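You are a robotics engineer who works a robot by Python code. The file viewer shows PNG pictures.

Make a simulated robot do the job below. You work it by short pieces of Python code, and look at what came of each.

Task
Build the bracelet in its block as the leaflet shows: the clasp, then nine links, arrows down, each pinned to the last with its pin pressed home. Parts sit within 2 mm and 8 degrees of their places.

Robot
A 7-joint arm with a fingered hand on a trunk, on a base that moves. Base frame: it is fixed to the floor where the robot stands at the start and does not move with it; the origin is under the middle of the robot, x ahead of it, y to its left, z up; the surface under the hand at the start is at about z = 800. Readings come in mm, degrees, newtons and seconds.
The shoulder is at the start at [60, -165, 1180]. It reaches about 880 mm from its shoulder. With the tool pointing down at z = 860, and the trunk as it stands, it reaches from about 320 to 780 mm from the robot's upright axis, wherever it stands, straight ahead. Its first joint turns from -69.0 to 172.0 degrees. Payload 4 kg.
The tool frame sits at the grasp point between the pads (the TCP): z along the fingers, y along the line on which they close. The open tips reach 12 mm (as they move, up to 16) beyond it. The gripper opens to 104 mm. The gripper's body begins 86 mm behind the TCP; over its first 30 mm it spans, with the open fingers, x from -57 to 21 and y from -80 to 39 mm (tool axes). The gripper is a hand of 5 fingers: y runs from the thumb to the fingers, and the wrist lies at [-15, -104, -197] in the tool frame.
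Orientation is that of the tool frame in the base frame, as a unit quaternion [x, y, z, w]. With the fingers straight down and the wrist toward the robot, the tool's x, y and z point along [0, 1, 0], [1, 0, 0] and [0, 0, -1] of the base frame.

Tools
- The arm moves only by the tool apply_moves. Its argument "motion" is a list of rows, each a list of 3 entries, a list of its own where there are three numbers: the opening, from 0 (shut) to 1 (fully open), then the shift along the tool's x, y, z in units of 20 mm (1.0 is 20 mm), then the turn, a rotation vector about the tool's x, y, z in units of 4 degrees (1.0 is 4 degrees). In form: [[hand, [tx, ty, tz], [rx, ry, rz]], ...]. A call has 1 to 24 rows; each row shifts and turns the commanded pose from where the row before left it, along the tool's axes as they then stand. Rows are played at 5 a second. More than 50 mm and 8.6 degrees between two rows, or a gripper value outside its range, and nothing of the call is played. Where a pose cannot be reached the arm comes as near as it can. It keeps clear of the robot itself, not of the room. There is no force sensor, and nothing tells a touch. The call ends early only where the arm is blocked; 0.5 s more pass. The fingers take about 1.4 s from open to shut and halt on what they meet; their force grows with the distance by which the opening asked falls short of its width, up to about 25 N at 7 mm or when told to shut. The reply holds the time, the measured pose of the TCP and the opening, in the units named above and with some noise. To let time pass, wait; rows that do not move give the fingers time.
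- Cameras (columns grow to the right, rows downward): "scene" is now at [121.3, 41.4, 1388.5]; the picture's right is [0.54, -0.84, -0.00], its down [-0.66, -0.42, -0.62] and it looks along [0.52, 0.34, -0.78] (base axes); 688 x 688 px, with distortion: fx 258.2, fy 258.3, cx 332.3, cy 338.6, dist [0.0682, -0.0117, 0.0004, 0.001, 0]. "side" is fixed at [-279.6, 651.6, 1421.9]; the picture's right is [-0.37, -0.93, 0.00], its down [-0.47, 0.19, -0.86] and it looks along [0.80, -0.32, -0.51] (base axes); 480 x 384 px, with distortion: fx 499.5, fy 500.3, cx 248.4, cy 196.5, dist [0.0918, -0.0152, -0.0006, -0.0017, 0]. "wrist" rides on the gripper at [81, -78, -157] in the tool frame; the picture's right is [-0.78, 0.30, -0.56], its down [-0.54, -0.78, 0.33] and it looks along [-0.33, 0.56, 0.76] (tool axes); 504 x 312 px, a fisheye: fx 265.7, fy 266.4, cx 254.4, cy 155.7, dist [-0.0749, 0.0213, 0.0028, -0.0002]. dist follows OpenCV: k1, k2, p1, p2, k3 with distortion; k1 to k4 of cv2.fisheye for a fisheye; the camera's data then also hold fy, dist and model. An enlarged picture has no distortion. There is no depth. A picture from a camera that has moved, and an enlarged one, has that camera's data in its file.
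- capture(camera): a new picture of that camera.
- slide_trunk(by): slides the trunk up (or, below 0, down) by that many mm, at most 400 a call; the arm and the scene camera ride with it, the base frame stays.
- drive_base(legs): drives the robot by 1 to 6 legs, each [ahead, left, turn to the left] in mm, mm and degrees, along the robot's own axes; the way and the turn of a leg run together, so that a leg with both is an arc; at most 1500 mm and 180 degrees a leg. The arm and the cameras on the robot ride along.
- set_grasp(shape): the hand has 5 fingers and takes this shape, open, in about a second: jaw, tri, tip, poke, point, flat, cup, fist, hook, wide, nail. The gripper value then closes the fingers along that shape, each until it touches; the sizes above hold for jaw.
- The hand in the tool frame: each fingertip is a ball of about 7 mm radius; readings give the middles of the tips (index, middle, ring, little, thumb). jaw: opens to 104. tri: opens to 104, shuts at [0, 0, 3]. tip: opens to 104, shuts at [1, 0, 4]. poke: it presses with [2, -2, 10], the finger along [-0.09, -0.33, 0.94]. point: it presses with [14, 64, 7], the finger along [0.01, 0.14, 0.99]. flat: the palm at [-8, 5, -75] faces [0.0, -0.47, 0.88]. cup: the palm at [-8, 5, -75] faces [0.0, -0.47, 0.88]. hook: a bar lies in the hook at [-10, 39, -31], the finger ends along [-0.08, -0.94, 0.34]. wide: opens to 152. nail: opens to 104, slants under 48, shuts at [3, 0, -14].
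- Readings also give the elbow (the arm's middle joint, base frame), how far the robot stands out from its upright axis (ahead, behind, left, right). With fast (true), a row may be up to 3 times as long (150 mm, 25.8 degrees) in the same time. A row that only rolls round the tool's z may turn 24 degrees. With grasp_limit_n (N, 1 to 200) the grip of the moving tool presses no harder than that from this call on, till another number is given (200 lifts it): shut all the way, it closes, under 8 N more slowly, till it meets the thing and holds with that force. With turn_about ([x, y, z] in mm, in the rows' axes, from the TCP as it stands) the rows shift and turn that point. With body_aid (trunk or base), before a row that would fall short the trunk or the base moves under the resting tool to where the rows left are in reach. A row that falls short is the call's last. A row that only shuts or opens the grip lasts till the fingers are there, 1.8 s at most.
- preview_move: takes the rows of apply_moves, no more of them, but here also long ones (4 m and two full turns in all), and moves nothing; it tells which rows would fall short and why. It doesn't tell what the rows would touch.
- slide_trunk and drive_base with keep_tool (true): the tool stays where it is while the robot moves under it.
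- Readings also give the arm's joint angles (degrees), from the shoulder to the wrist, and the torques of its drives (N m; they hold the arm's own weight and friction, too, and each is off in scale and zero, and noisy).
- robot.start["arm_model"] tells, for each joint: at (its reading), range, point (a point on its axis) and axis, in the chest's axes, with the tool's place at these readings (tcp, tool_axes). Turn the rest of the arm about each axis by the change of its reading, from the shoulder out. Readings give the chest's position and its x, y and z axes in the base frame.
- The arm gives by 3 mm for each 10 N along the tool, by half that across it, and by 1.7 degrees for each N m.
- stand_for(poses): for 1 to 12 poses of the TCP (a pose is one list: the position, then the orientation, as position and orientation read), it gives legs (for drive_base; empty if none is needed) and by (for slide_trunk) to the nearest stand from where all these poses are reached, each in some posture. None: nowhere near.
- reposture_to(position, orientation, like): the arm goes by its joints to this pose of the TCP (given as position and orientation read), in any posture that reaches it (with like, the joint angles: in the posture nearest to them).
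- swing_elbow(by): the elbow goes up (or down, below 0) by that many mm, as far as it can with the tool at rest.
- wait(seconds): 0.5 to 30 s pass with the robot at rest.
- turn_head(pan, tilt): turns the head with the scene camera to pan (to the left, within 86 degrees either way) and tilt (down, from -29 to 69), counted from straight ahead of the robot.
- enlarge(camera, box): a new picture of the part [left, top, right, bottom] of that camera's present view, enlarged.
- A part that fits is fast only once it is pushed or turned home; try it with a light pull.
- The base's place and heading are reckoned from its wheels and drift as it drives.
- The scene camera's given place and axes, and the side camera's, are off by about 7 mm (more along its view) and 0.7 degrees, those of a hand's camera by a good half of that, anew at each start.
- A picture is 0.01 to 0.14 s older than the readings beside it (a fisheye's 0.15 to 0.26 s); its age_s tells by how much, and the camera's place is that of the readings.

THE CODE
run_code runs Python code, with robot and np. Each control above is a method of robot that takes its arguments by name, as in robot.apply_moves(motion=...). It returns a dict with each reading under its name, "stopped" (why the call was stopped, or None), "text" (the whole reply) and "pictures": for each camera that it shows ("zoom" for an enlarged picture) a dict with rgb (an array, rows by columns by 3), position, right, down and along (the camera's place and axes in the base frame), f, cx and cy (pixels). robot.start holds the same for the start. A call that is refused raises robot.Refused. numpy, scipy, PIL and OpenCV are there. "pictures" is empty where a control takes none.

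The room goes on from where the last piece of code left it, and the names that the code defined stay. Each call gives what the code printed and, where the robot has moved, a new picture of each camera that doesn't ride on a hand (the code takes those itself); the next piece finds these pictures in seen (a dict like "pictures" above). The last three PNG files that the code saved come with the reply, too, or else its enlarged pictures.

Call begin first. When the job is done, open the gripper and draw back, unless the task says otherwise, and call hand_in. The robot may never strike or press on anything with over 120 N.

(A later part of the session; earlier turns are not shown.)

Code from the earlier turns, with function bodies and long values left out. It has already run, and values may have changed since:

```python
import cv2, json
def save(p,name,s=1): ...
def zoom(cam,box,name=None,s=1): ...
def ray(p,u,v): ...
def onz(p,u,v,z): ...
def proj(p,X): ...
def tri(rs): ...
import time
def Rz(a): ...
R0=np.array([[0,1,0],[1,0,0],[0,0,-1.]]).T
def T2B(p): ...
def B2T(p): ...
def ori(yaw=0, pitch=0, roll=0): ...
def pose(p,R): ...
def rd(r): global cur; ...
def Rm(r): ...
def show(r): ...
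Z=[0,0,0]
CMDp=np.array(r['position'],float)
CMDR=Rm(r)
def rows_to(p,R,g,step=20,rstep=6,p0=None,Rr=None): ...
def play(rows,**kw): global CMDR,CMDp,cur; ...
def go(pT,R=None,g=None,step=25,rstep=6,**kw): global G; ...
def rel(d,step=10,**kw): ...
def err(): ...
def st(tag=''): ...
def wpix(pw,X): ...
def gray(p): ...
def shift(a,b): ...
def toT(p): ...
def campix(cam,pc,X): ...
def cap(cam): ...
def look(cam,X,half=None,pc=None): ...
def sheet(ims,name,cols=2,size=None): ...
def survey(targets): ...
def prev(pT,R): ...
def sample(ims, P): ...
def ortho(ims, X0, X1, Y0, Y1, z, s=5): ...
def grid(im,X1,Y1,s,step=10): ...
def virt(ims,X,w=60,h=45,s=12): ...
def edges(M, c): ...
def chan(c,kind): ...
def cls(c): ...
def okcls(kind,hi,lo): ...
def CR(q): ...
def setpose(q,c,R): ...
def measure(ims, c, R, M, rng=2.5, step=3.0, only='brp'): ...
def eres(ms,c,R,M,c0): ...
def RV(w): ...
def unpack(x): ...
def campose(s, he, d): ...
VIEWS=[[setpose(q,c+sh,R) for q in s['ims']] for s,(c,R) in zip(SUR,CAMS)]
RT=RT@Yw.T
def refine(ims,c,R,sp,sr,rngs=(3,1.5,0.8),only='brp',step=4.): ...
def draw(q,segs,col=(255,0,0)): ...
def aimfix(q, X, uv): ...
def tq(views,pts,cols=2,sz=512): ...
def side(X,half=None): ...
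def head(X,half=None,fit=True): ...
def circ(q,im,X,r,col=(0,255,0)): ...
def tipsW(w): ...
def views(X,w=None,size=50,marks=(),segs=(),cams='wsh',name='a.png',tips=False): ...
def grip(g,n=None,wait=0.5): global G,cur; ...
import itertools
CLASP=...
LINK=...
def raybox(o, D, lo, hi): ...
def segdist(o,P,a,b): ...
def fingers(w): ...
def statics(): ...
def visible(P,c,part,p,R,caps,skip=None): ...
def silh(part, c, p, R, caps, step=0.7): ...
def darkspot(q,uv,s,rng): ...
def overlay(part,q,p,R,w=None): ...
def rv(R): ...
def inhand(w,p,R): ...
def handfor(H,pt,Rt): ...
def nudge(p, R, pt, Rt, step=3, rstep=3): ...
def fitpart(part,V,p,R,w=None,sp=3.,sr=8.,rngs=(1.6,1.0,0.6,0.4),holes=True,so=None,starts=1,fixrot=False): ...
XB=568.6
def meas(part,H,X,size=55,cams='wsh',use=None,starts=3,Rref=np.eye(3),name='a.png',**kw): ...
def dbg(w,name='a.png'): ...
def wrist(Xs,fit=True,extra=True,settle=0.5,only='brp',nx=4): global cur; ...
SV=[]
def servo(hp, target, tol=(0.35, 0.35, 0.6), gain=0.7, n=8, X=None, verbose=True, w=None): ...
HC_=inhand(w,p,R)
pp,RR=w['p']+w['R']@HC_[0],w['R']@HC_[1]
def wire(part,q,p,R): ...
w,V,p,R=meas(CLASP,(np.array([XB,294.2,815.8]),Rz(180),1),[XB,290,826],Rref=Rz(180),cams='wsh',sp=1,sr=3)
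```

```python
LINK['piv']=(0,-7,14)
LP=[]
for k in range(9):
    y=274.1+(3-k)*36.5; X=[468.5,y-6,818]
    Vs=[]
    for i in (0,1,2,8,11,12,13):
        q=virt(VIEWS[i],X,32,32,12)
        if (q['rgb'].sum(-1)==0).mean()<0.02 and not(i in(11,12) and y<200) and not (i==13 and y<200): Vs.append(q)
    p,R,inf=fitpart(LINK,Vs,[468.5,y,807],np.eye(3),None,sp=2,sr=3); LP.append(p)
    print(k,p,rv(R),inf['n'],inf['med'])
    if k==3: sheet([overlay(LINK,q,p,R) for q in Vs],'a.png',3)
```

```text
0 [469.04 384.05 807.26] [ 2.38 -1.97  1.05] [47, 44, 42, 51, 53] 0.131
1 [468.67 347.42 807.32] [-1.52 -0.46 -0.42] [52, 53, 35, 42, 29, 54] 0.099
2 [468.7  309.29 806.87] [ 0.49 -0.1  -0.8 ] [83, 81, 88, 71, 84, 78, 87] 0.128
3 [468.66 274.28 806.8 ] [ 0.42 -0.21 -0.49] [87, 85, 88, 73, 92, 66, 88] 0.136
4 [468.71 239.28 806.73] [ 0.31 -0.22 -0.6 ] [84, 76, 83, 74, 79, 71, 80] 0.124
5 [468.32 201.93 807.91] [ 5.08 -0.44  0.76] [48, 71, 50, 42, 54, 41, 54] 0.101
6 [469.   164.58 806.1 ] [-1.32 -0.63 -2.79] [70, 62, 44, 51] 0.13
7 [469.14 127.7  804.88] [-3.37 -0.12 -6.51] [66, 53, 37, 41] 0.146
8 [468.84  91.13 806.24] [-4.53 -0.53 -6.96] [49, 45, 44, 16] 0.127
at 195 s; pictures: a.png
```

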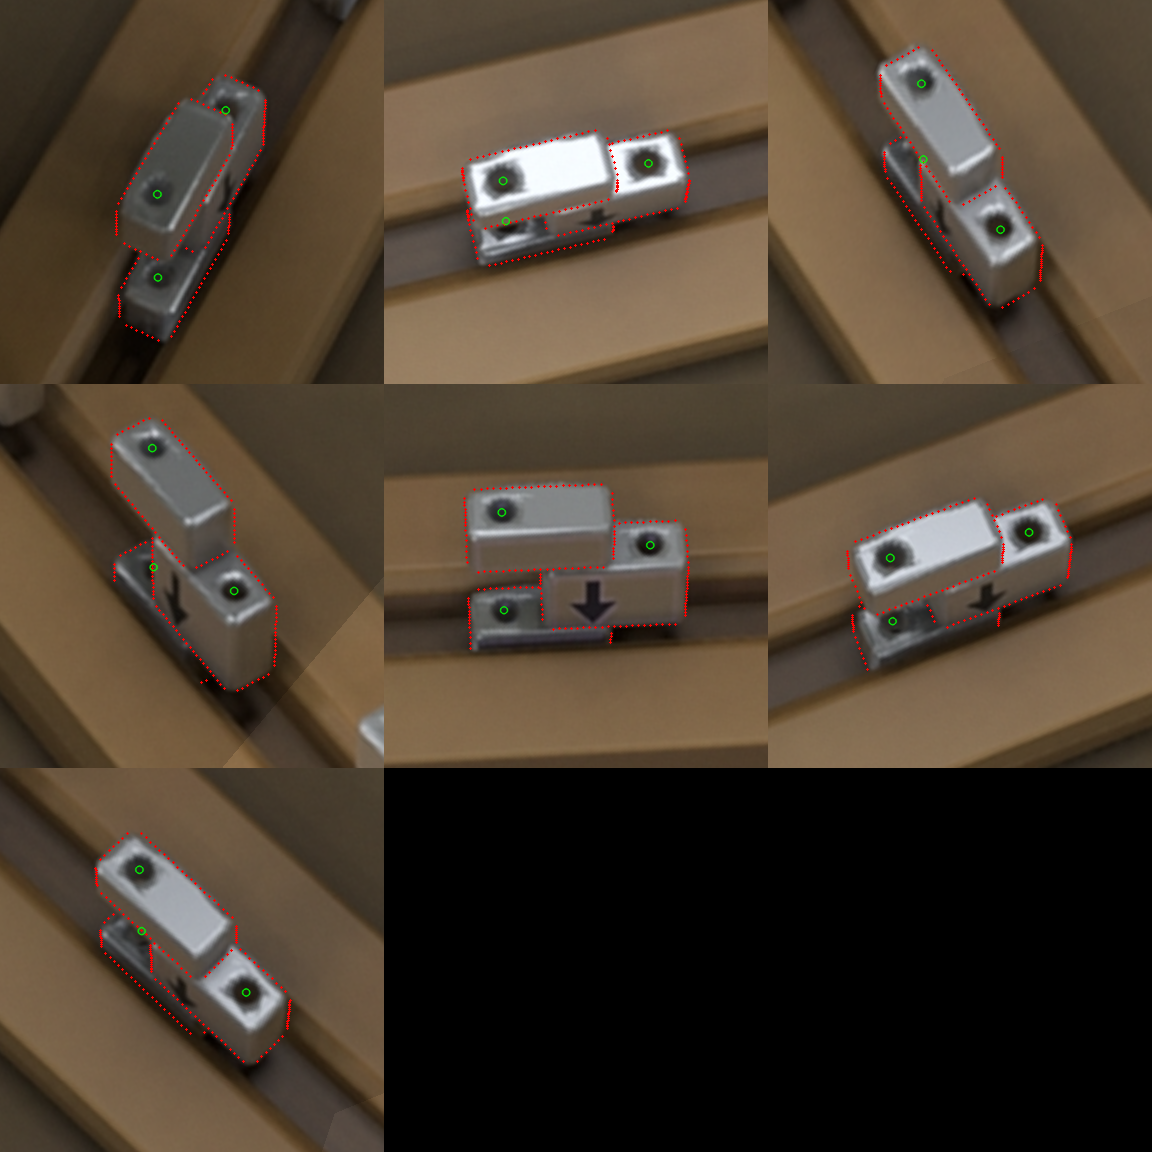

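```python
LINK['boxes']=[((-2.35,-8.85,16.1),(2.35,2.8,22),0.6),((-2.35,-15.0,6.15),(2.35,-3.2,15.9),0.6),((-2.35,-8.85,0),(2.35,2.8,6),0.6)]
LP=[]
for k in range(9):
    y=274.28+(3-k)*35; X=[468.5,y-6,818]; Vs=[]
    for i in (0,1,2,8,11,12,13):
        q=virt(VIEWS[i],X,32,32,12)
        if (q['rgb'].sum(-1)==0).mean()<0.02 and not(i in(11,12,13) and y<200): Vs.append(q)
    p,R,inf=fitpart(LINK,Vs,[468.6,y,806.8],np.eye(3),None,sp=2,sr=3); LP.append(p)
    print(k,p,rv(R),inf['n'],inf['med'])
PINCH=np.array([0.5,-1.4,3.5])
GL=np.array([0,-7.3,16.8])
def link_approach(k):
    tgt=np.array([468.65,LP[k][1],806.8])+GL
    c=B2T(CMDp)
    if c[2]<865: go([c[0],c[1],868],step=10)
    Rh=ori(0); hp=tgt-RT.T@Rh@PINCH
    go(hp+[0,0,42],Rh,g=0.17,step=25); go(hp+[0,0,6],step=8)
    return servo(PINCH,tgt,tol=(0.5,0.5,0.5),gain=0.8,n=5,verbose=False)
w,p=link_approach(1); print(p,w['inf']['n'],w['inf']['med'])
w,V=views(LP[1]+[0,-6,13],w=w,size=40,cams='ws',tips=True)
```

```text
0 [469.27 379.65 806.63] [ 1.15 -1.17 -1.4 ] [73, 81, 75, 87, 77] 0.115
1 [468.66 344.4  806.91] [ 1.03  0.01 -0.53] [79, 84, 66, 76, 76, 80] 0.149
2 [468.64 309.34 806.85] [ 0.58  0.13 -0.81] [79, 85, 84, 71, 91, 75, 81] 0.15
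3 [468.47 274.24 806.9 ] [ 0.4   0.24 -0.44] [86, 86, 84, 73, 92, 72, 88] 0.15
4 [468.59 239.24 806.88] [ 0.13 -0.05 -0.72] [85, 79, 86, 67, 79, 72, 85] 0.132
5 [468.47 204.24 806.78] [ 0.49  0.27 -0.17] [77, 91, 84, 75, 83, 75, 79] 0.124
6 [468.52 169.18 806.82] [ 0.07  0.11 -0.58] [69, 90, 87, 75] 0.111
7 [468.63 134.27 806.84] [ 0.18 -0.06 -0.95] [78, 82, 79, 72] 0.126
8 [468.49  99.21 806.82] [ 0.15  0.26 -0.48] [83, 78, 78, 75] 0.148
[469.84 336.97 823.89] 49 0.4808747102584768
at 205 s; pictures: scene, side, a.png
```

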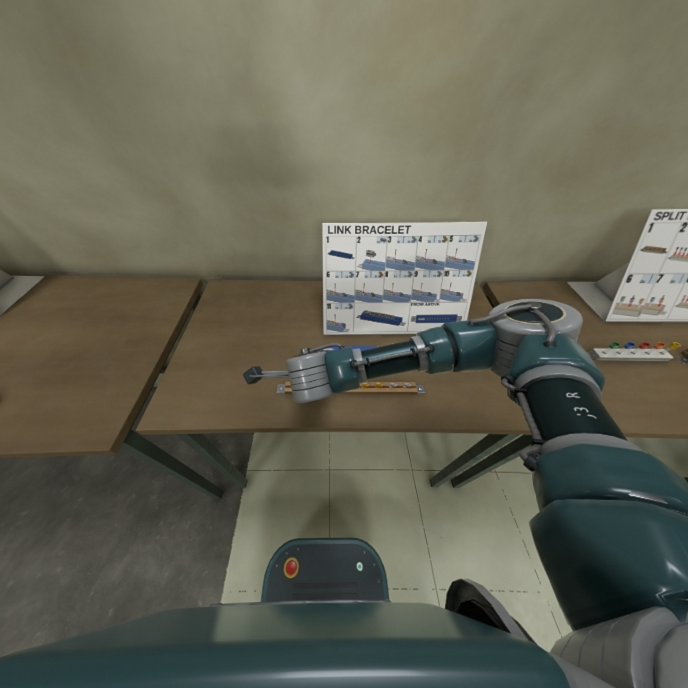

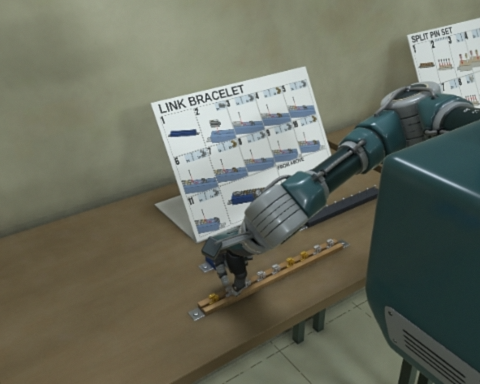

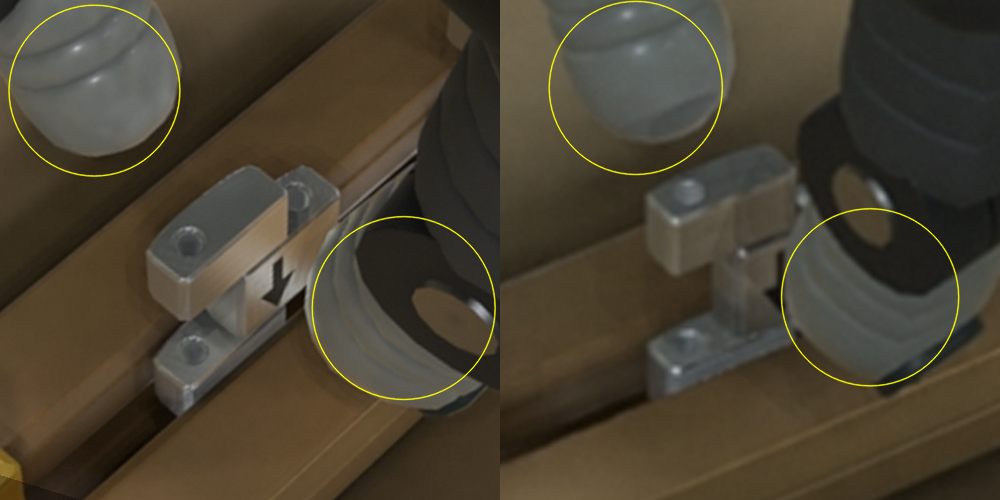

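```python
for s in SV[-6:]: print(s[0],s[1],s[2])
dbg(w)
```

```text
[470.05 336.6  833.1 ] [471.15 337.07 833.71] [470.2  336.34 835.  ]
[469.16 336.23 827.81] [469.22 336.92 829.47] [469.82 337.26 830.9 ]
[469.82 335.97 825.91] [470.58 334.44 826.56] [470.27 334.57 828.3 ]
[469.39 337.71 826.35] [469.51 337.48 826.09] [468.85 337.51 827.  ]
[469.81 337.01 827.16] [470.5  337.18 826.76] [470.86 337.31 827.9 ]
[469.45 336.54 827.44] [471.23 336.46 827.39] [470.9  336.26 828.6 ]
8 wood r [482.  70. 813.] [482. 396. 813.] 30 0.33 0.69
9 lumw r [455.  70. 813.] [455. 396. 813.] 19 0.28 1.14
[ 0.62 -0.   -0.85  0.08  0.02 -0.06]
at 205 s; pictures: a.png
```

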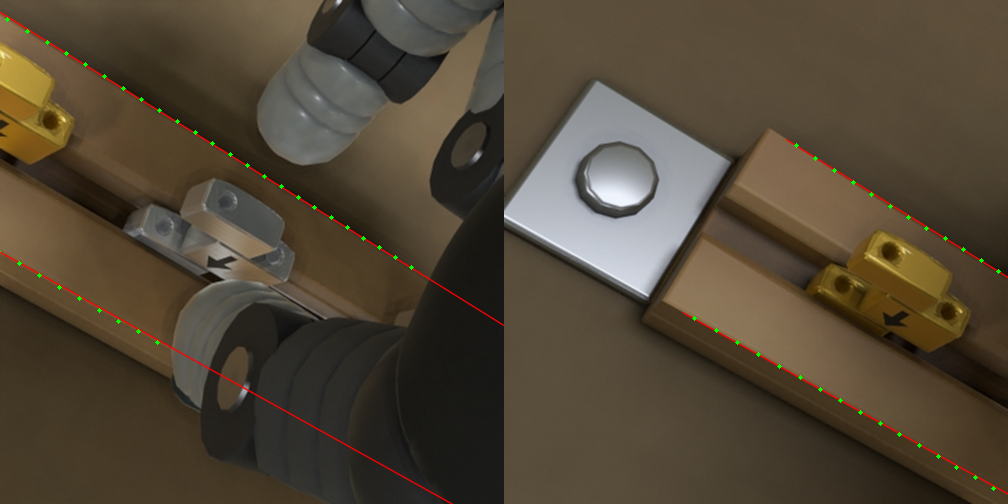

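```python
import inspect
_edges0=edges
def edges(M,c):
    E=_edges0(M,c); m=M
    for y,sg in((m['bL'],1),(m['bR'],-1)):
        if 0<=(c[1]-y)*sg<=8:
            for a,b in [(m['bx']-19,m['bx']-6),(m['bx']+6,m['bx']+19)]: E.append(((a,y,m['bt']),(b,y,m['bt']),'blue',(0,-sg,0),'b'))
    for y,sg in((m['rL'],1),(m['rR'],-1)):
        if 0<=(c[1]-y)*sg<=25:
            for a,b in [(m['rx']-13,m['rx']-5),(m['rx']+5,m['rx']+13)]: E.append(((a,y,m['rt']),(b,y,m['rt']),'lumw',(0,-sg,0),'r'))
    return E
rel([-1.0,0,0]); w=wrist([LP[1]+[0,-6,13]]); print(w['p']+w['R']@PINCH,w['inf']['n'])
grip(0,5,1.0); st()
w,V1=views(LP[1]+[0,-6,13],size=40,cams='ws',name=None)
rel([0,0,14],step=3); st()
w,V,p,R=meas(LINK,(LP[1]+[0,0,14],np.eye(3),1),LP[1]+[0,-6,27],size=40,cams='ws',starts=5,name=None)
sheet(V1+[overlay(LINK,q,p,R,w) for q in V],'a.png'); HL=inhand(w,p,R); print(HL[0],rv(HL[1]@R0.T))
```

```text
[468.74 335.98 824.31] 60
 T [469.54 334.55 828.3 ] err [ 1.09 -1.99  0.86] [-0.02 -0.16  0.15] w 0.3 tips [1.9, 5.5, 4.3] [0.5, -8.9, 2.0] elb [ 379.   10. 1101.]
 T [468.13 334.29 843.4 ] err [-0.32 -2.26  1.96] [-0.02 -0.16  0.31] w 0.4 tips [1.6, 6.4, 3.9] [1.2, -9.9, 2.8] elb [ 381.    9. 1109.]
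part [469.54 340.95 817.4 ] [-4.4  -2.91  0.35] n [30, 49] inl 67 sd [0.37 0.3  0.62 0.65 0.41 1.43] off [-0.01 -0.01  0.04  0.04] | hand [468.69 334.35 842.65] 131 0.15
[ 6.59  0.81 25.25] [-2.79 -4.4  -0.19]
at 210 s; pictures: scene, side, a.png
```

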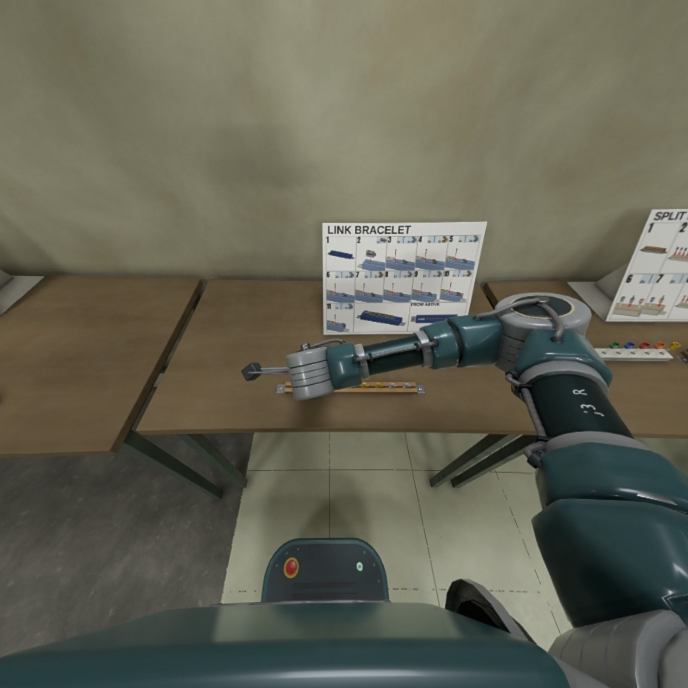

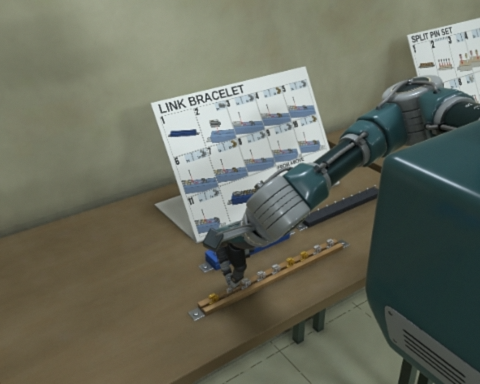

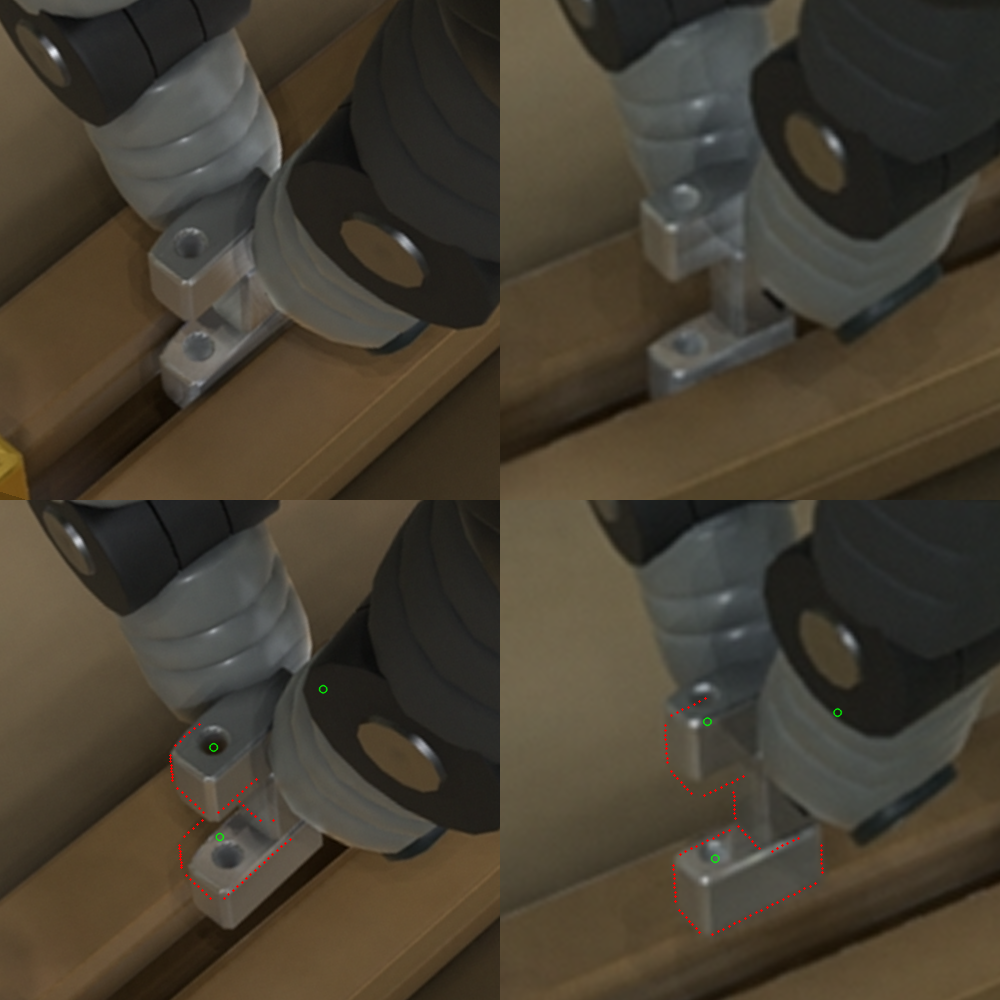

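```python
def gradimg(q,s,D):
    img=np.log(q.get('raw',q['rgb']).astype(np.float32)+15); sg=(0.2 if D<400 else 0.3)*s
    F=[cv2.GaussianBlur(a,(0,0),sg) for a in (img.mean(-1)*0.7,(img[...,0]-img[...,2])*1.5)]
    gx=[cv2.Sobel(a,cv2.CV_32F,1,0)/8*s for a in F]; gy=[cv2.Sobel(a,cv2.CV_32F,0,1)/8*s for a in F]
    Jxx=gx[0]**2+gx[1]**2;Jyy=gy[0]**2+gy[1]**2;Jxy=gx[0]*gy[0]+gx[1]*gy[1]; n=Jxx+Jyy+0.15**2
    l=img.mean(-1); dk=cv2.GaussianBlur(l,(0,0),1.3*s)-cv2.GaussianBlur(l,(0,0),0.5*s)
    return (Jxx-Jyy)/n,2*Jxy/n,np.clip(dk/0.2,-1,1)
def coarse(part,V,p,R,w,rots,tr=4.0,st_=0.25):
    caps=fingers(w); piv=np.array(part['piv'],float); pv=p+R@piv; data=[]
    for q in V:
        D=np.linalg.norm(q['position']-pv); s=q['f']/D; data.append((s,D,gradimg(q,s,D)))
    o=np.arange(-tr,tr+.01,st_); OX,OY=np.meshgrid(o,o); res=[]
    S0=[silh(dict(part,inner=True),q['position'],p,R,caps,0.9) for q in V]
    HS=[[h for h in part['holes'] if visible((p+R@(np.array(h)+[0,0,.6]))[None],q['position'],part,p,R,caps)[0]] for q in V]
    for rot in rots:
        Rn=RV(rot)@R; pn=pv-Rn@piv; tot=0; offs=[]
        for q,(s,D,(A,B,dk)),S,hs in zip(V,data,S0,HS):
            X=np.array([a[0] for a in S]);T=np.array([a[1] for a in S]); uv=proj(q,pn+X@Rn.T); t=proj(q,pn+(X+T)@Rn.T)-uv; an=np.arctan2(t[:,1],t[:,0])+np.pi/2
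            H_,W_=A.shape
            U=np.clip(np.round(uv[:,0,None,None]+OX*s).astype(int),0,W_-1);Vv=np.clip(np.round(uv[:,1,None,None]+OY*s).astype(int),0,H_-1)
            sc=np.maximum(A[Vv,U]*np.cos(2*an)[:,None,None]+B[Vv,U]*np.sin(2*an)[:,None,None],-0.2).sum(0)
            for h in hs:
                u=proj(q,pn+Rn@np.array(h)); sc+=5*dk[np.clip(np.round(u[1]+OY*s).astype(int),0,H_-1),np.clip(np.round(u[0]+OX*s).astype(int),0,W_-1)]
            sc-=0.15*(OX**2+OY**2)
            j=np.unravel_index(sc.argmax(),sc.shape); tot+=sc[j]*(1 if D<400 else 0.7); offs.append((OX[j],OY[j]))
        res.append((tot-0.01*np.sum(np.square(rot)),rot,offs))
    res.sort(key=lambda a:-a[0]); sc,rot,offs=res[0]
    A=[np.eye(3)/2.0];b=[np.zeros(3)]
    for q,of in zip(V,offs): A.append(np.array([q['right'],q['down']])/0.3); b.append(np.array(of)/0.3)
    d=np.linalg.lstsq(np.vstack(A),np.concatenate(b),rcond=None)[0]; Rn=RV(rot)@R
    return pv+d-Rn@piv,Rn,(sc,rot,offs,d)
ROTS=[np.array(a,float) for a in itertools.product((-8,-4,0,4,8),(-4,0,4,8,12),(-16,-12,-8,-4,0,4,8))]
t0=time.time()
pg=w['p']+w['R']@PINCH-GL-[0,-1,0.7]
p,R,ci=coarse(LINK,V,pg,np.eye(3),w,ROTS); print(p,ci,time.time()-t0)
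p,R,inf=fitpart(LINK,V,p,R,w,sp=0.8,sr=4,rngs=(0.8,0.5,0.4)); print(p,rv(R),inf)
HL=inhand(w,p,R); print(HL[0],rv(HL[1]@R0.T),'pinch on link',HL[1].T@(PINCH-HL[0]))
sheet([overlay(LINK,q,p,R,w) for q in V],'a.png')
```

```text
[465.1  343.84 821.55] (np.float64(67.89266869731519), array([0., 4., 4.]), [(np.float64(0.0), np.float64(1.0)), (np.float64(-0.25), np.float64(0.75))], array([-0.73,  0.74, -0.15])) 1.3316493034362793
[464.96 343.87 821.65] [-1.47  3.71  2.64] {'n': [52, 65], 'med': 0.087, 'sd': array([0.26, 0.22, 0.45, 0.33, 0.3 , 0.92]), 'inl': 98, 'off': array([-0.03,  0.04,  0.15, -0.14]), 'score': np.float64(73.9)}
[ 9.53 -3.74 20.99] [ 3.83 -1.46 -2.48] pinch on link [ 0.78 -9.54 17.36]
at 210 s; pictures: a.png
```

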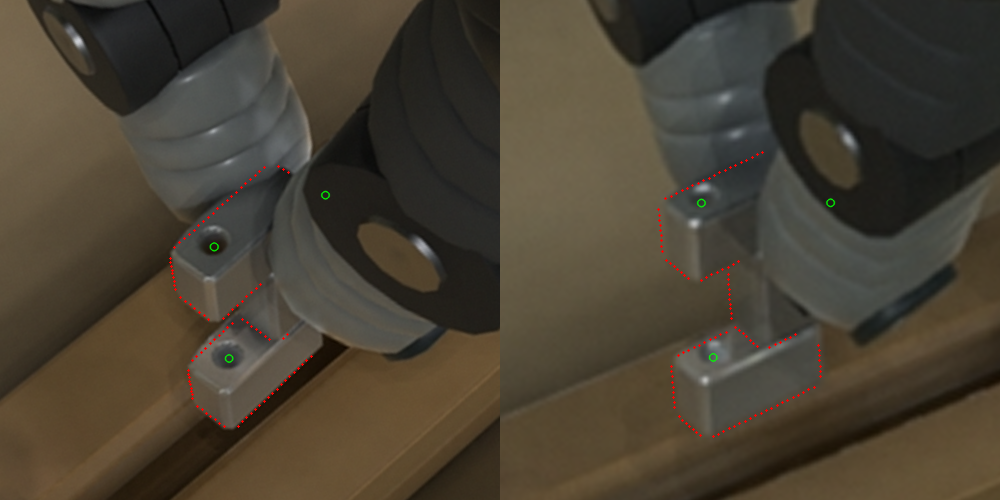

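```python
ZF=815.6
SMALL=[np.array(a,float) for a in itertools.product((-4,0,4),(-4,0,4),(-8,-4,0,4,8))]
def measlink(H,rots=SMALL,tr=2.5,name='a.png',sp=0.6,w=None):
    X=B2T(CMDp)+RT.T@CMDR@(H[0]+H[1]@np.array([0,-5,12.]))
    w,V=views(X,w=w,size=40,cams='ws',name=None)
    p,R=w['p']+w['R']@H[0],w['R']@H[1]
    if rots is not None: p,R,ci=coarse(LINK,V,p,R,w,rots,tr)
    p,R,inf=fitpart(LINK,V,p,R,w,sp=sp,sr=4,rngs=(0.8,0.5,0.4)); Hn=inhand(w,p,R)
    print('link',p,rv(R),'inl',inf['inl'],inf['n'],'pinch',Hn[1].T@(PINCH-Hn[0]),'rot in hand',rv(Hn[1]@R0.T),'cam',w['inf']['n'],round(w['inf']['med'],2))
    if name: sheet([overlay(LINK,q,p,R,w) for q in V],name)
    return w,V,p,R,Hn
YH=273.4
rel([0,0,25],step=10)
ph,Rh=handfor(HL,[XB,YH-13,845],np.eye(3)); go(ph,Rh,step=20)
ph,Rh=handfor(HL,[XB,YH-13,827],np.eye(3)); go(ph,Rh,step=6)
w,V,p,R,HL=measlink(HL)
```

```text
link [568.52 259.41 827.52] [0.14 0.42 1.05] inl 84 [56, 60] pinch [ 0.5  -9.01 18.2 ] rot in hand [ 3.97 -1.03 -3.34] cam 215 0.32
at 214 s; pictures: scene, side, a.png
```

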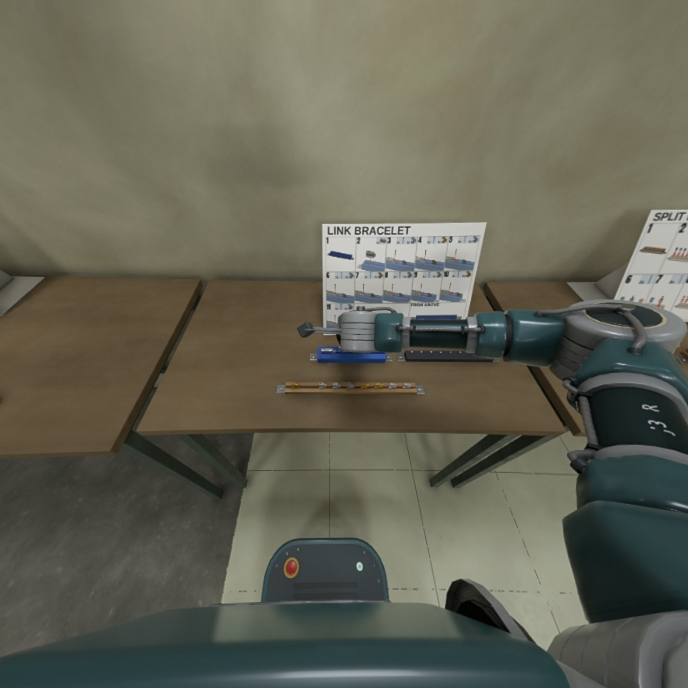

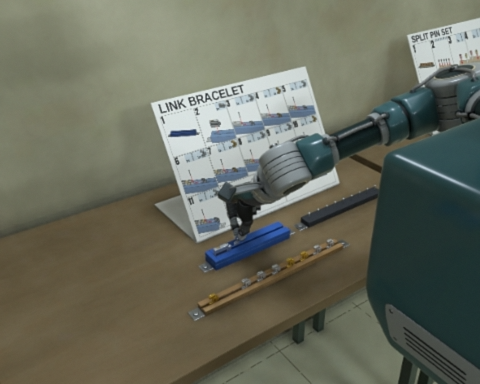

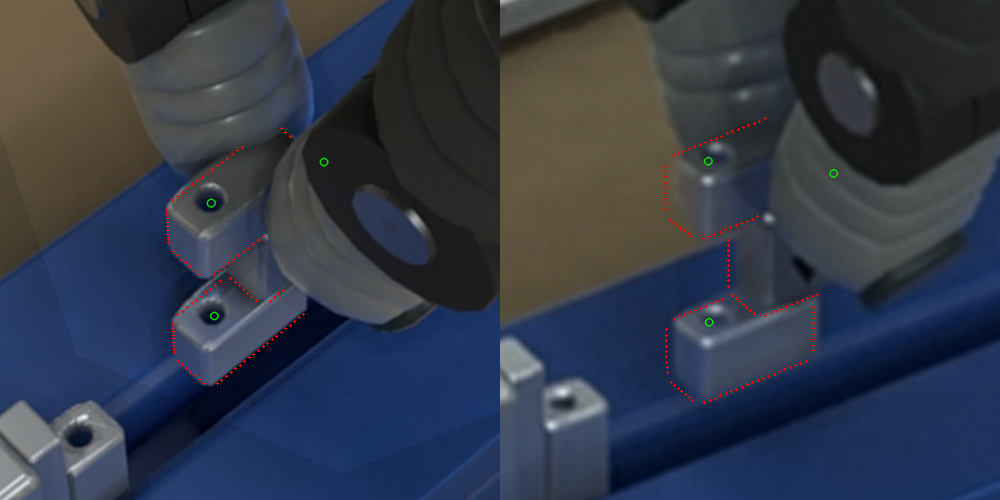

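```python
nudge(p,R,[XB,YH-12,824.5],np.eye(3))
LB=HL[0]+HL[1]@np.array([0,-3,0.])
w,pb=servo(LB,[XB,YH-15,824.3],tol=(0.5,1.5,0.8),n=4)
rel([0,0,-4],step=1.5)
w,V,p,R,H2=measlink(HL,rots=None,name=None); print('expected',w['p']+w['R']@HL[0])
rel([XB-(w['p']+w['R']@LB)[0],0,ZF-0.3-(w['p']+w['R']@LB)[2]],step=1.5)
w,V2,p,R,H2=measlink(HL,rots=None,name=None); print('expected',w['p']+w['R']@HL[0])
sheet([wire(LINK,q,w['p']+w['R']@HL[0],w['R']@HL[1]) for q in V2],'a.png')
```

```text
servo 0 e [-0.46 -0.88 -0.65] hand-cmd [0.43 0.31 1.75] 120
link [569.42 259.6  820.44] [-2.98  1.64 -1.2 ] inl 81 [51, 48] pinch [ 0.54 -9.19 17.71] rot in hand [ 5.4  -4.49 -2.12] cam 116 0.3
expected [569.74 260.46 820.45]
link [568.76 259.47 815.54] [-3.24 -0.55  2.04] inl 33 [35, 28] pinch [ 0.13 -9.56 17.66] rot in hand [ 3.29 -4.48 -5.43] cam 116 0.34
expected [568.51 260.02 815.56]
at 218 s; pictures: scene, side, a.png
```

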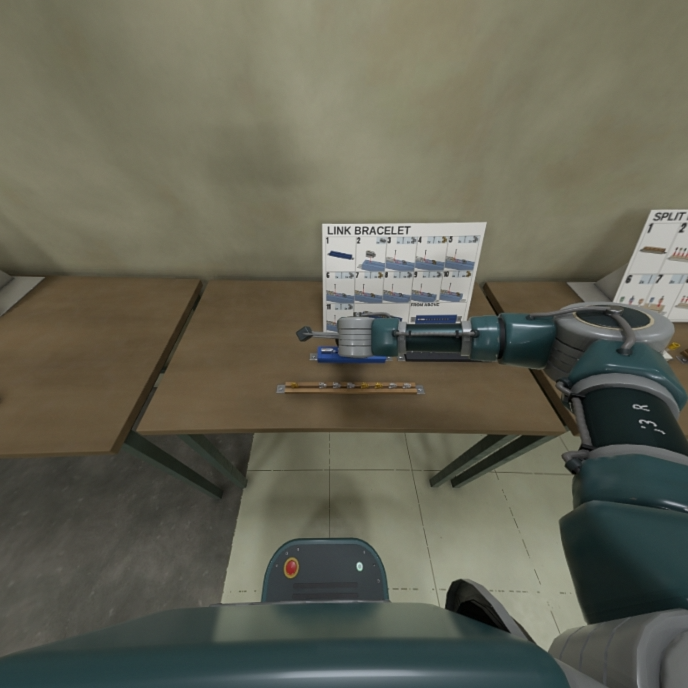

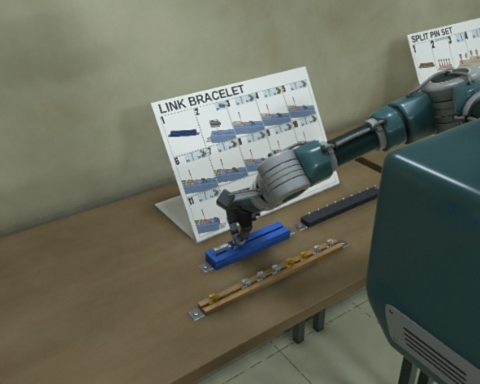

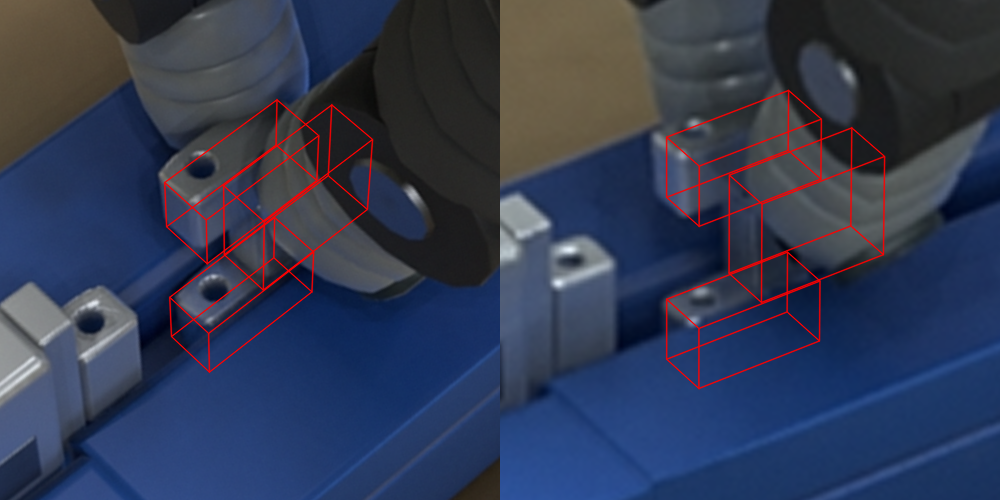

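```python
def onx(q,u,v,x=568.6):
    o,d=ray(q,u,v); return o+d*(x-o[0])/d[0]
for nm,a,b in [('top',(200,164),(197,130)),('low',(212,290),(203,297)),('lug',(90,319),(71,257))]:
    print(nm,onx(V2[0],*a),onx(V2[1],*b),tri([ray(V2[0],*a),ray(V2[1],*b)]))
w,V2,p,R,H2=measlink(HL); st()
```

```text
top [568.6  261.04 840.66] [568.6  261.27 839.02] (array([570.49, 259.73, 837.34]), [0.25693057215751985, 0.2569305721573728])
low [568.6  260.15 822.39] [568.6  260.75 822.31] (array([568.89, 260.24, 821.99]), [0.2717102003143585, 0.27171020031439613])
lug [568.6 272.5 831.3] [568.6  273.24 831.39] (array([568.89, 272.68, 831.02]), [0.316759979414136, 0.3167599794140703])
link [568.1  259.82 815.61] [ 0.01  4.97 -2.18] inl 38 [38, 19] pinch [-0.25 -8.88 18.18] rot in hand [ 8.86 -1.53 -1.03] cam 116 0.32
 T [571.83 250.53 837.1 ] err [ 2.69 -1.69  1.29] [0.16 0.16 0.25] w 0.3 tips [0.8, 7.3, 4.8] [0.0, -9.4, 2.1] elb [ 352.  -52. 1122.]
at 219 s; pictures: scene, side, a.png
```

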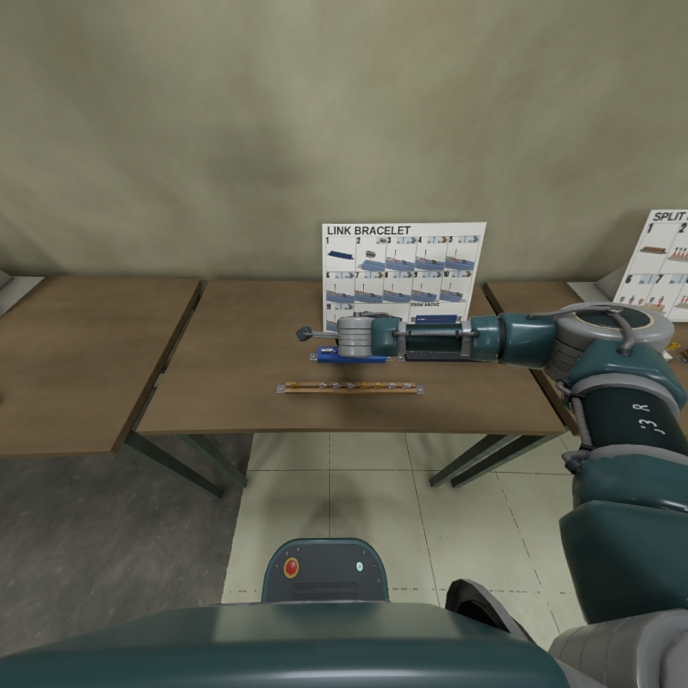

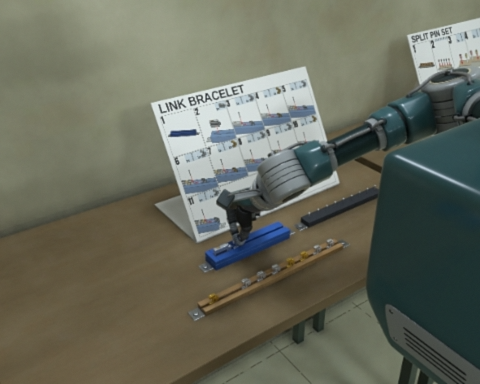

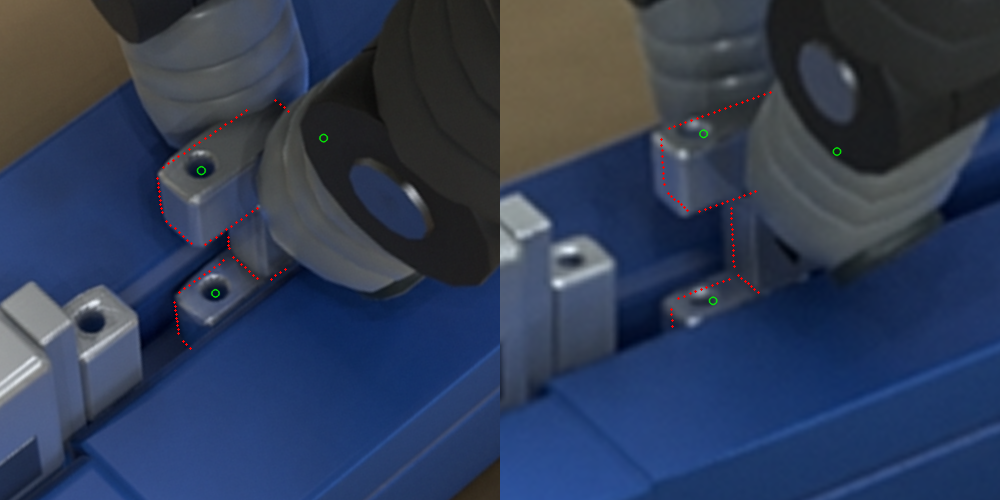

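```python
_edges1=edges
def edges(M,c):
    E=_edges1(M,c); m=M
    for y,sg in((m['bL'],1),(m['bR'],-1)):
        if (c[1]-y)*sg>8:
            for a,b in [(m['bx']-19,m['bx']-11.5),(m['bx']+11.5,m['bx']+19)]: E.append(((a,y,m['z0']),(b,y,m['z0']),'blue',(0,-sg,0),'b'))
        if 8<(c[1]-y)*sg<=25:
            E.append(((m['bx']-19,y,m['bt']),(m['bx']+19,y,m['bt']),'lumb',(0,-sg,0),'b'))
    return E
def hole(w,X,rng=1.8):
    q=virt(w['ims'],X,14,14,16); m=darkspot(q,(q['cx'],q['cy']),16,rng)
    return None if m is None else onz(q,m[0],m[1],X[2])
ZT=ZF+21.75; ZL=ZF+15.7
def holes(Xs,rng=1.8,w=None):
    w=wrist([np.mean(Xs,0)]) if w is None else w; return w,[hole(w,np.array(X,float),rng) for X in Xs]
rel([-1.6,0,0.3],step=0.8)
w,hs=holes([[XB+0.5,260.3,ZT],[XB,YH,ZL],[XB,260.3,ZF+6]]); print(hs,w['inf']['n'],w['inf']['med'],np.sqrt(np.diag(w['inf']['cov'])))
w,V2,p,R,H2=measlink(HL,w=w); print('expected',w['p']+w['R']@HL[0])
```

```text
[array([567.51, 260.09, 837.35]), array([568.25, 273.8 , 831.3 ]), array([568.38, 260.73, 821.6 ])] 157 0.26990732328442324 [0.3  0.35 0.19 0.11 0.1  0.04]
link [568.41 261.19 816.2 ] [ 2.38 -3.15  2.62] inl 52 [37, 36] pinch [-0.56 -9.12 17.81] rot in hand [ 0.9   1.19 -5.86] cam 157 0.27
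expected [566.8  260.42 815.42]
at 220 s; pictures: scene, side, a.png
```

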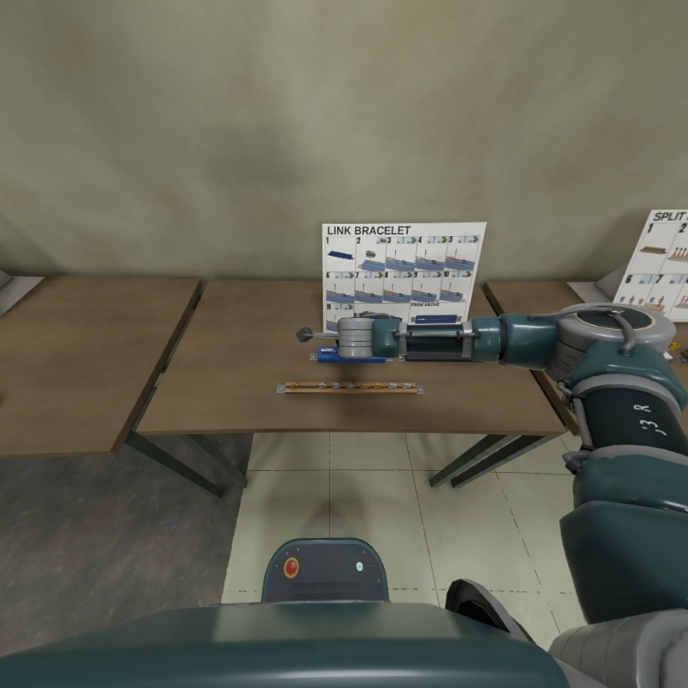

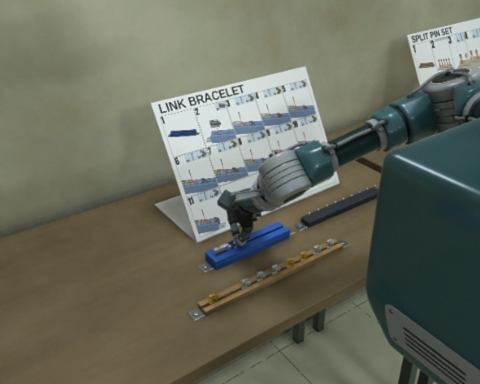

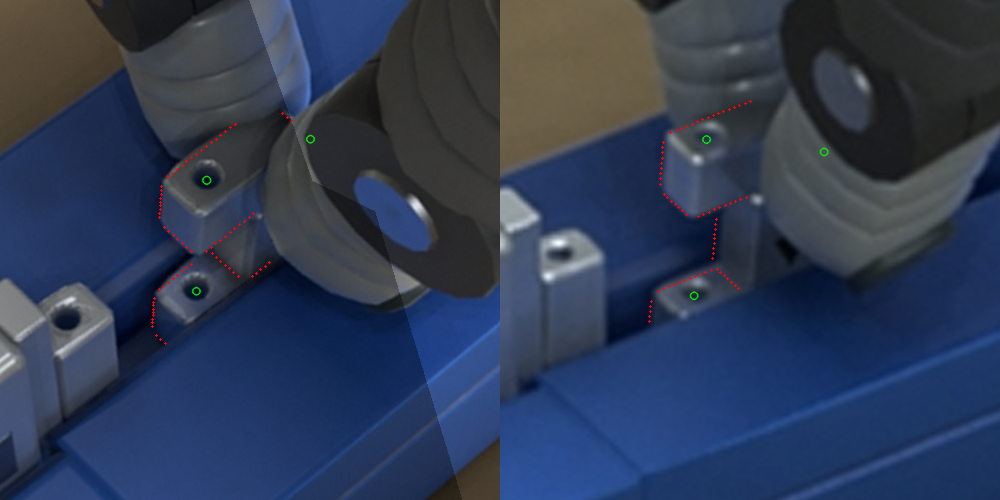

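```python
def sample(ims,P):
    h,w,_=P.shape; out=np.zeros((h,w,3),np.float32); best=np.zeros((h,w),np.float32)
    for i,q in enumerate(ims):
        uv=proj(q,P.reshape(-1,3)).reshape(h,w,2).astype(np.float32); H,W=q['rgb'].shape[:2]
        sc=np.minimum(np.minimum(uv[...,0],W-1-uv[...,0]),np.minimum(uv[...,1],H-1-uv[...,1]))
        sc[((P-q['position'])@q['along'])<1]=-1
        if i==0 and q.get('cam'): sc=np.where(sc>2,sc+1000,sc)
        im=cv2.remap(q['rgb'],uv[...,0],uv[...,1],cv2.INTER_CUBIC); m=sc>best
        out[m]=im[m]; best[m]=sc[m]
    return out.astype(np.uint8)
frames=[]
def slide_step(d,HL,yh):
    rel(d,step=1.5)
    w=wrist([[XB,yh-5,832]]); ex=w['p']+w['R']@(HL[0]+HL[1]@[0,0,21.75])
    top=hole(w,np.array([XB,ex[1],ZT]),2.2); print('exp top',ex,'top',top,'lug',hole(w,np.array([XB,yh,ZL]),1.0))
    _,V=views([XB,yh-5,831],w=w,size=40,cams='ws',name=None); return w,ex,top,V
for d in ([0.5,6,0],[0,3.5,0],[0,3.5,0]):
    w,ex,top,V=slide_step(d,HL,YH); frames+=V
    if top is None or abs(top[1]-ex[1])>1.5: break
sheet(frames,'a.png',2,400)
```

```text
exp top [567.37 266.88 837.92] top [567.98 266.51 837.35] lug [568.21 273.87 831.3 ]
exp top [566.92 270.47 838.73] top [567.35 270.07 837.35] lug [568.16 273.93 831.3 ]
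exp top [567.17 273.87 837.77] top [568.54 274.5  837.35] lug [568.11 273.99 831.3 ]
at 225 s; pictures: scene, side, a.png
```

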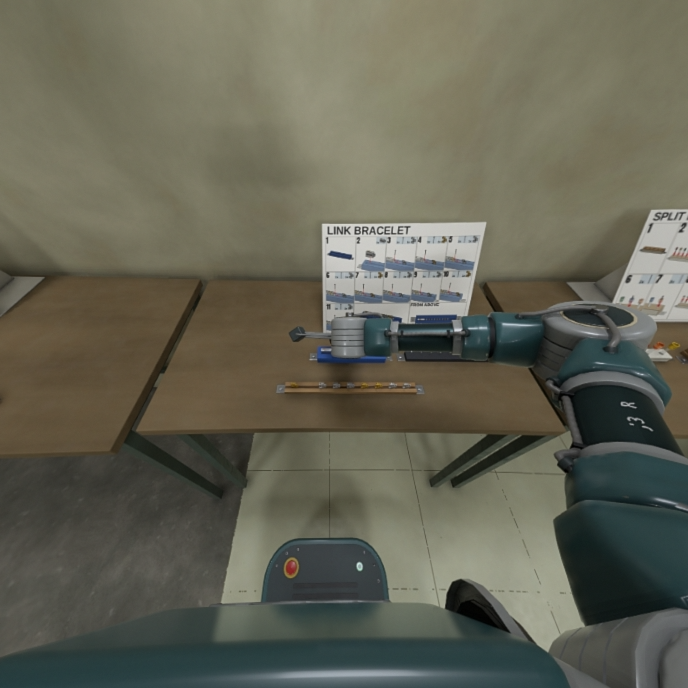

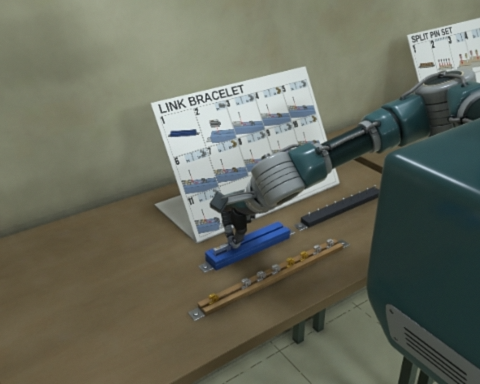

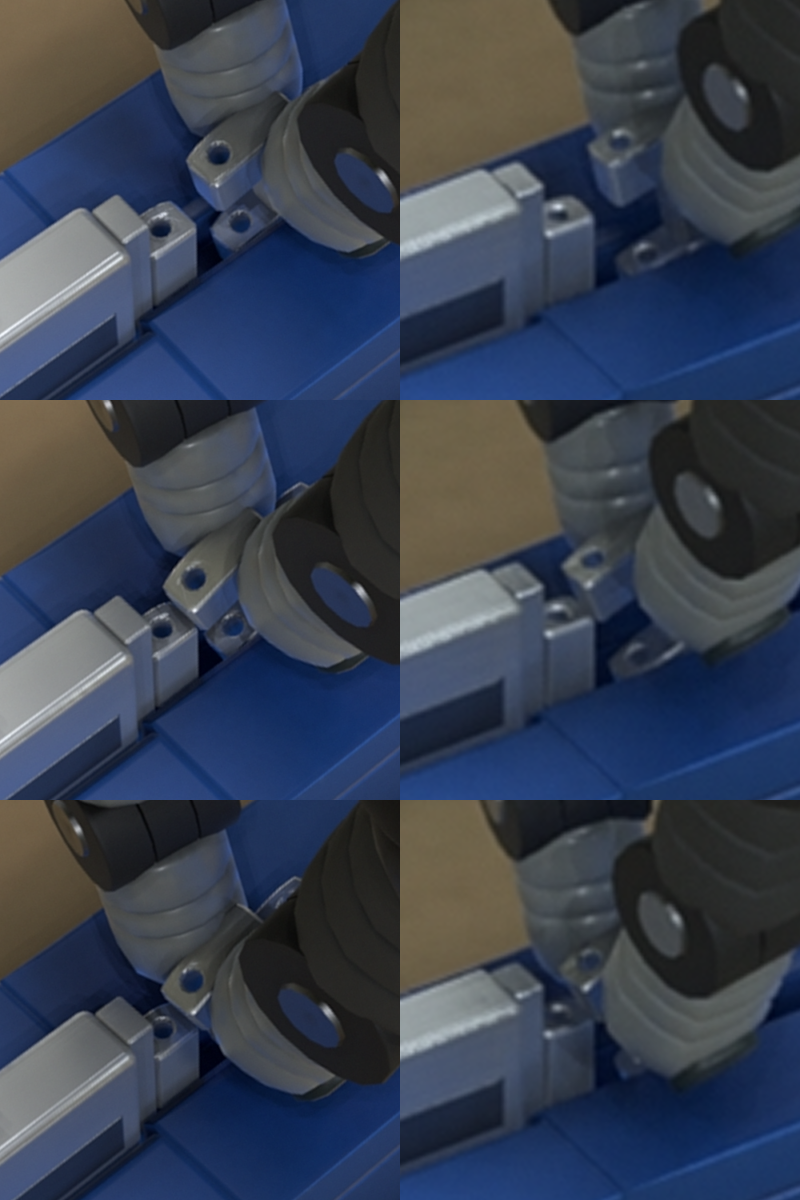

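```python
rel([0.6,-8,0],step=1.5)
w,V1=views([XB,YH-8,831],size=40,cams='ws',name=None)
play([[0.03,Z,Z],[0.06,Z,Z],[0.09,Z,Z],[0.12,Z,Z],[0.15,Z,Z]]); grip(0.15)
w,V2=views([XB,YH-8,831],size=40,cams='ws',name=None)
sheet(V1+V2,'a.png',2,400)
```

```text
at 231 s; pictures: scene, side, a.png
```

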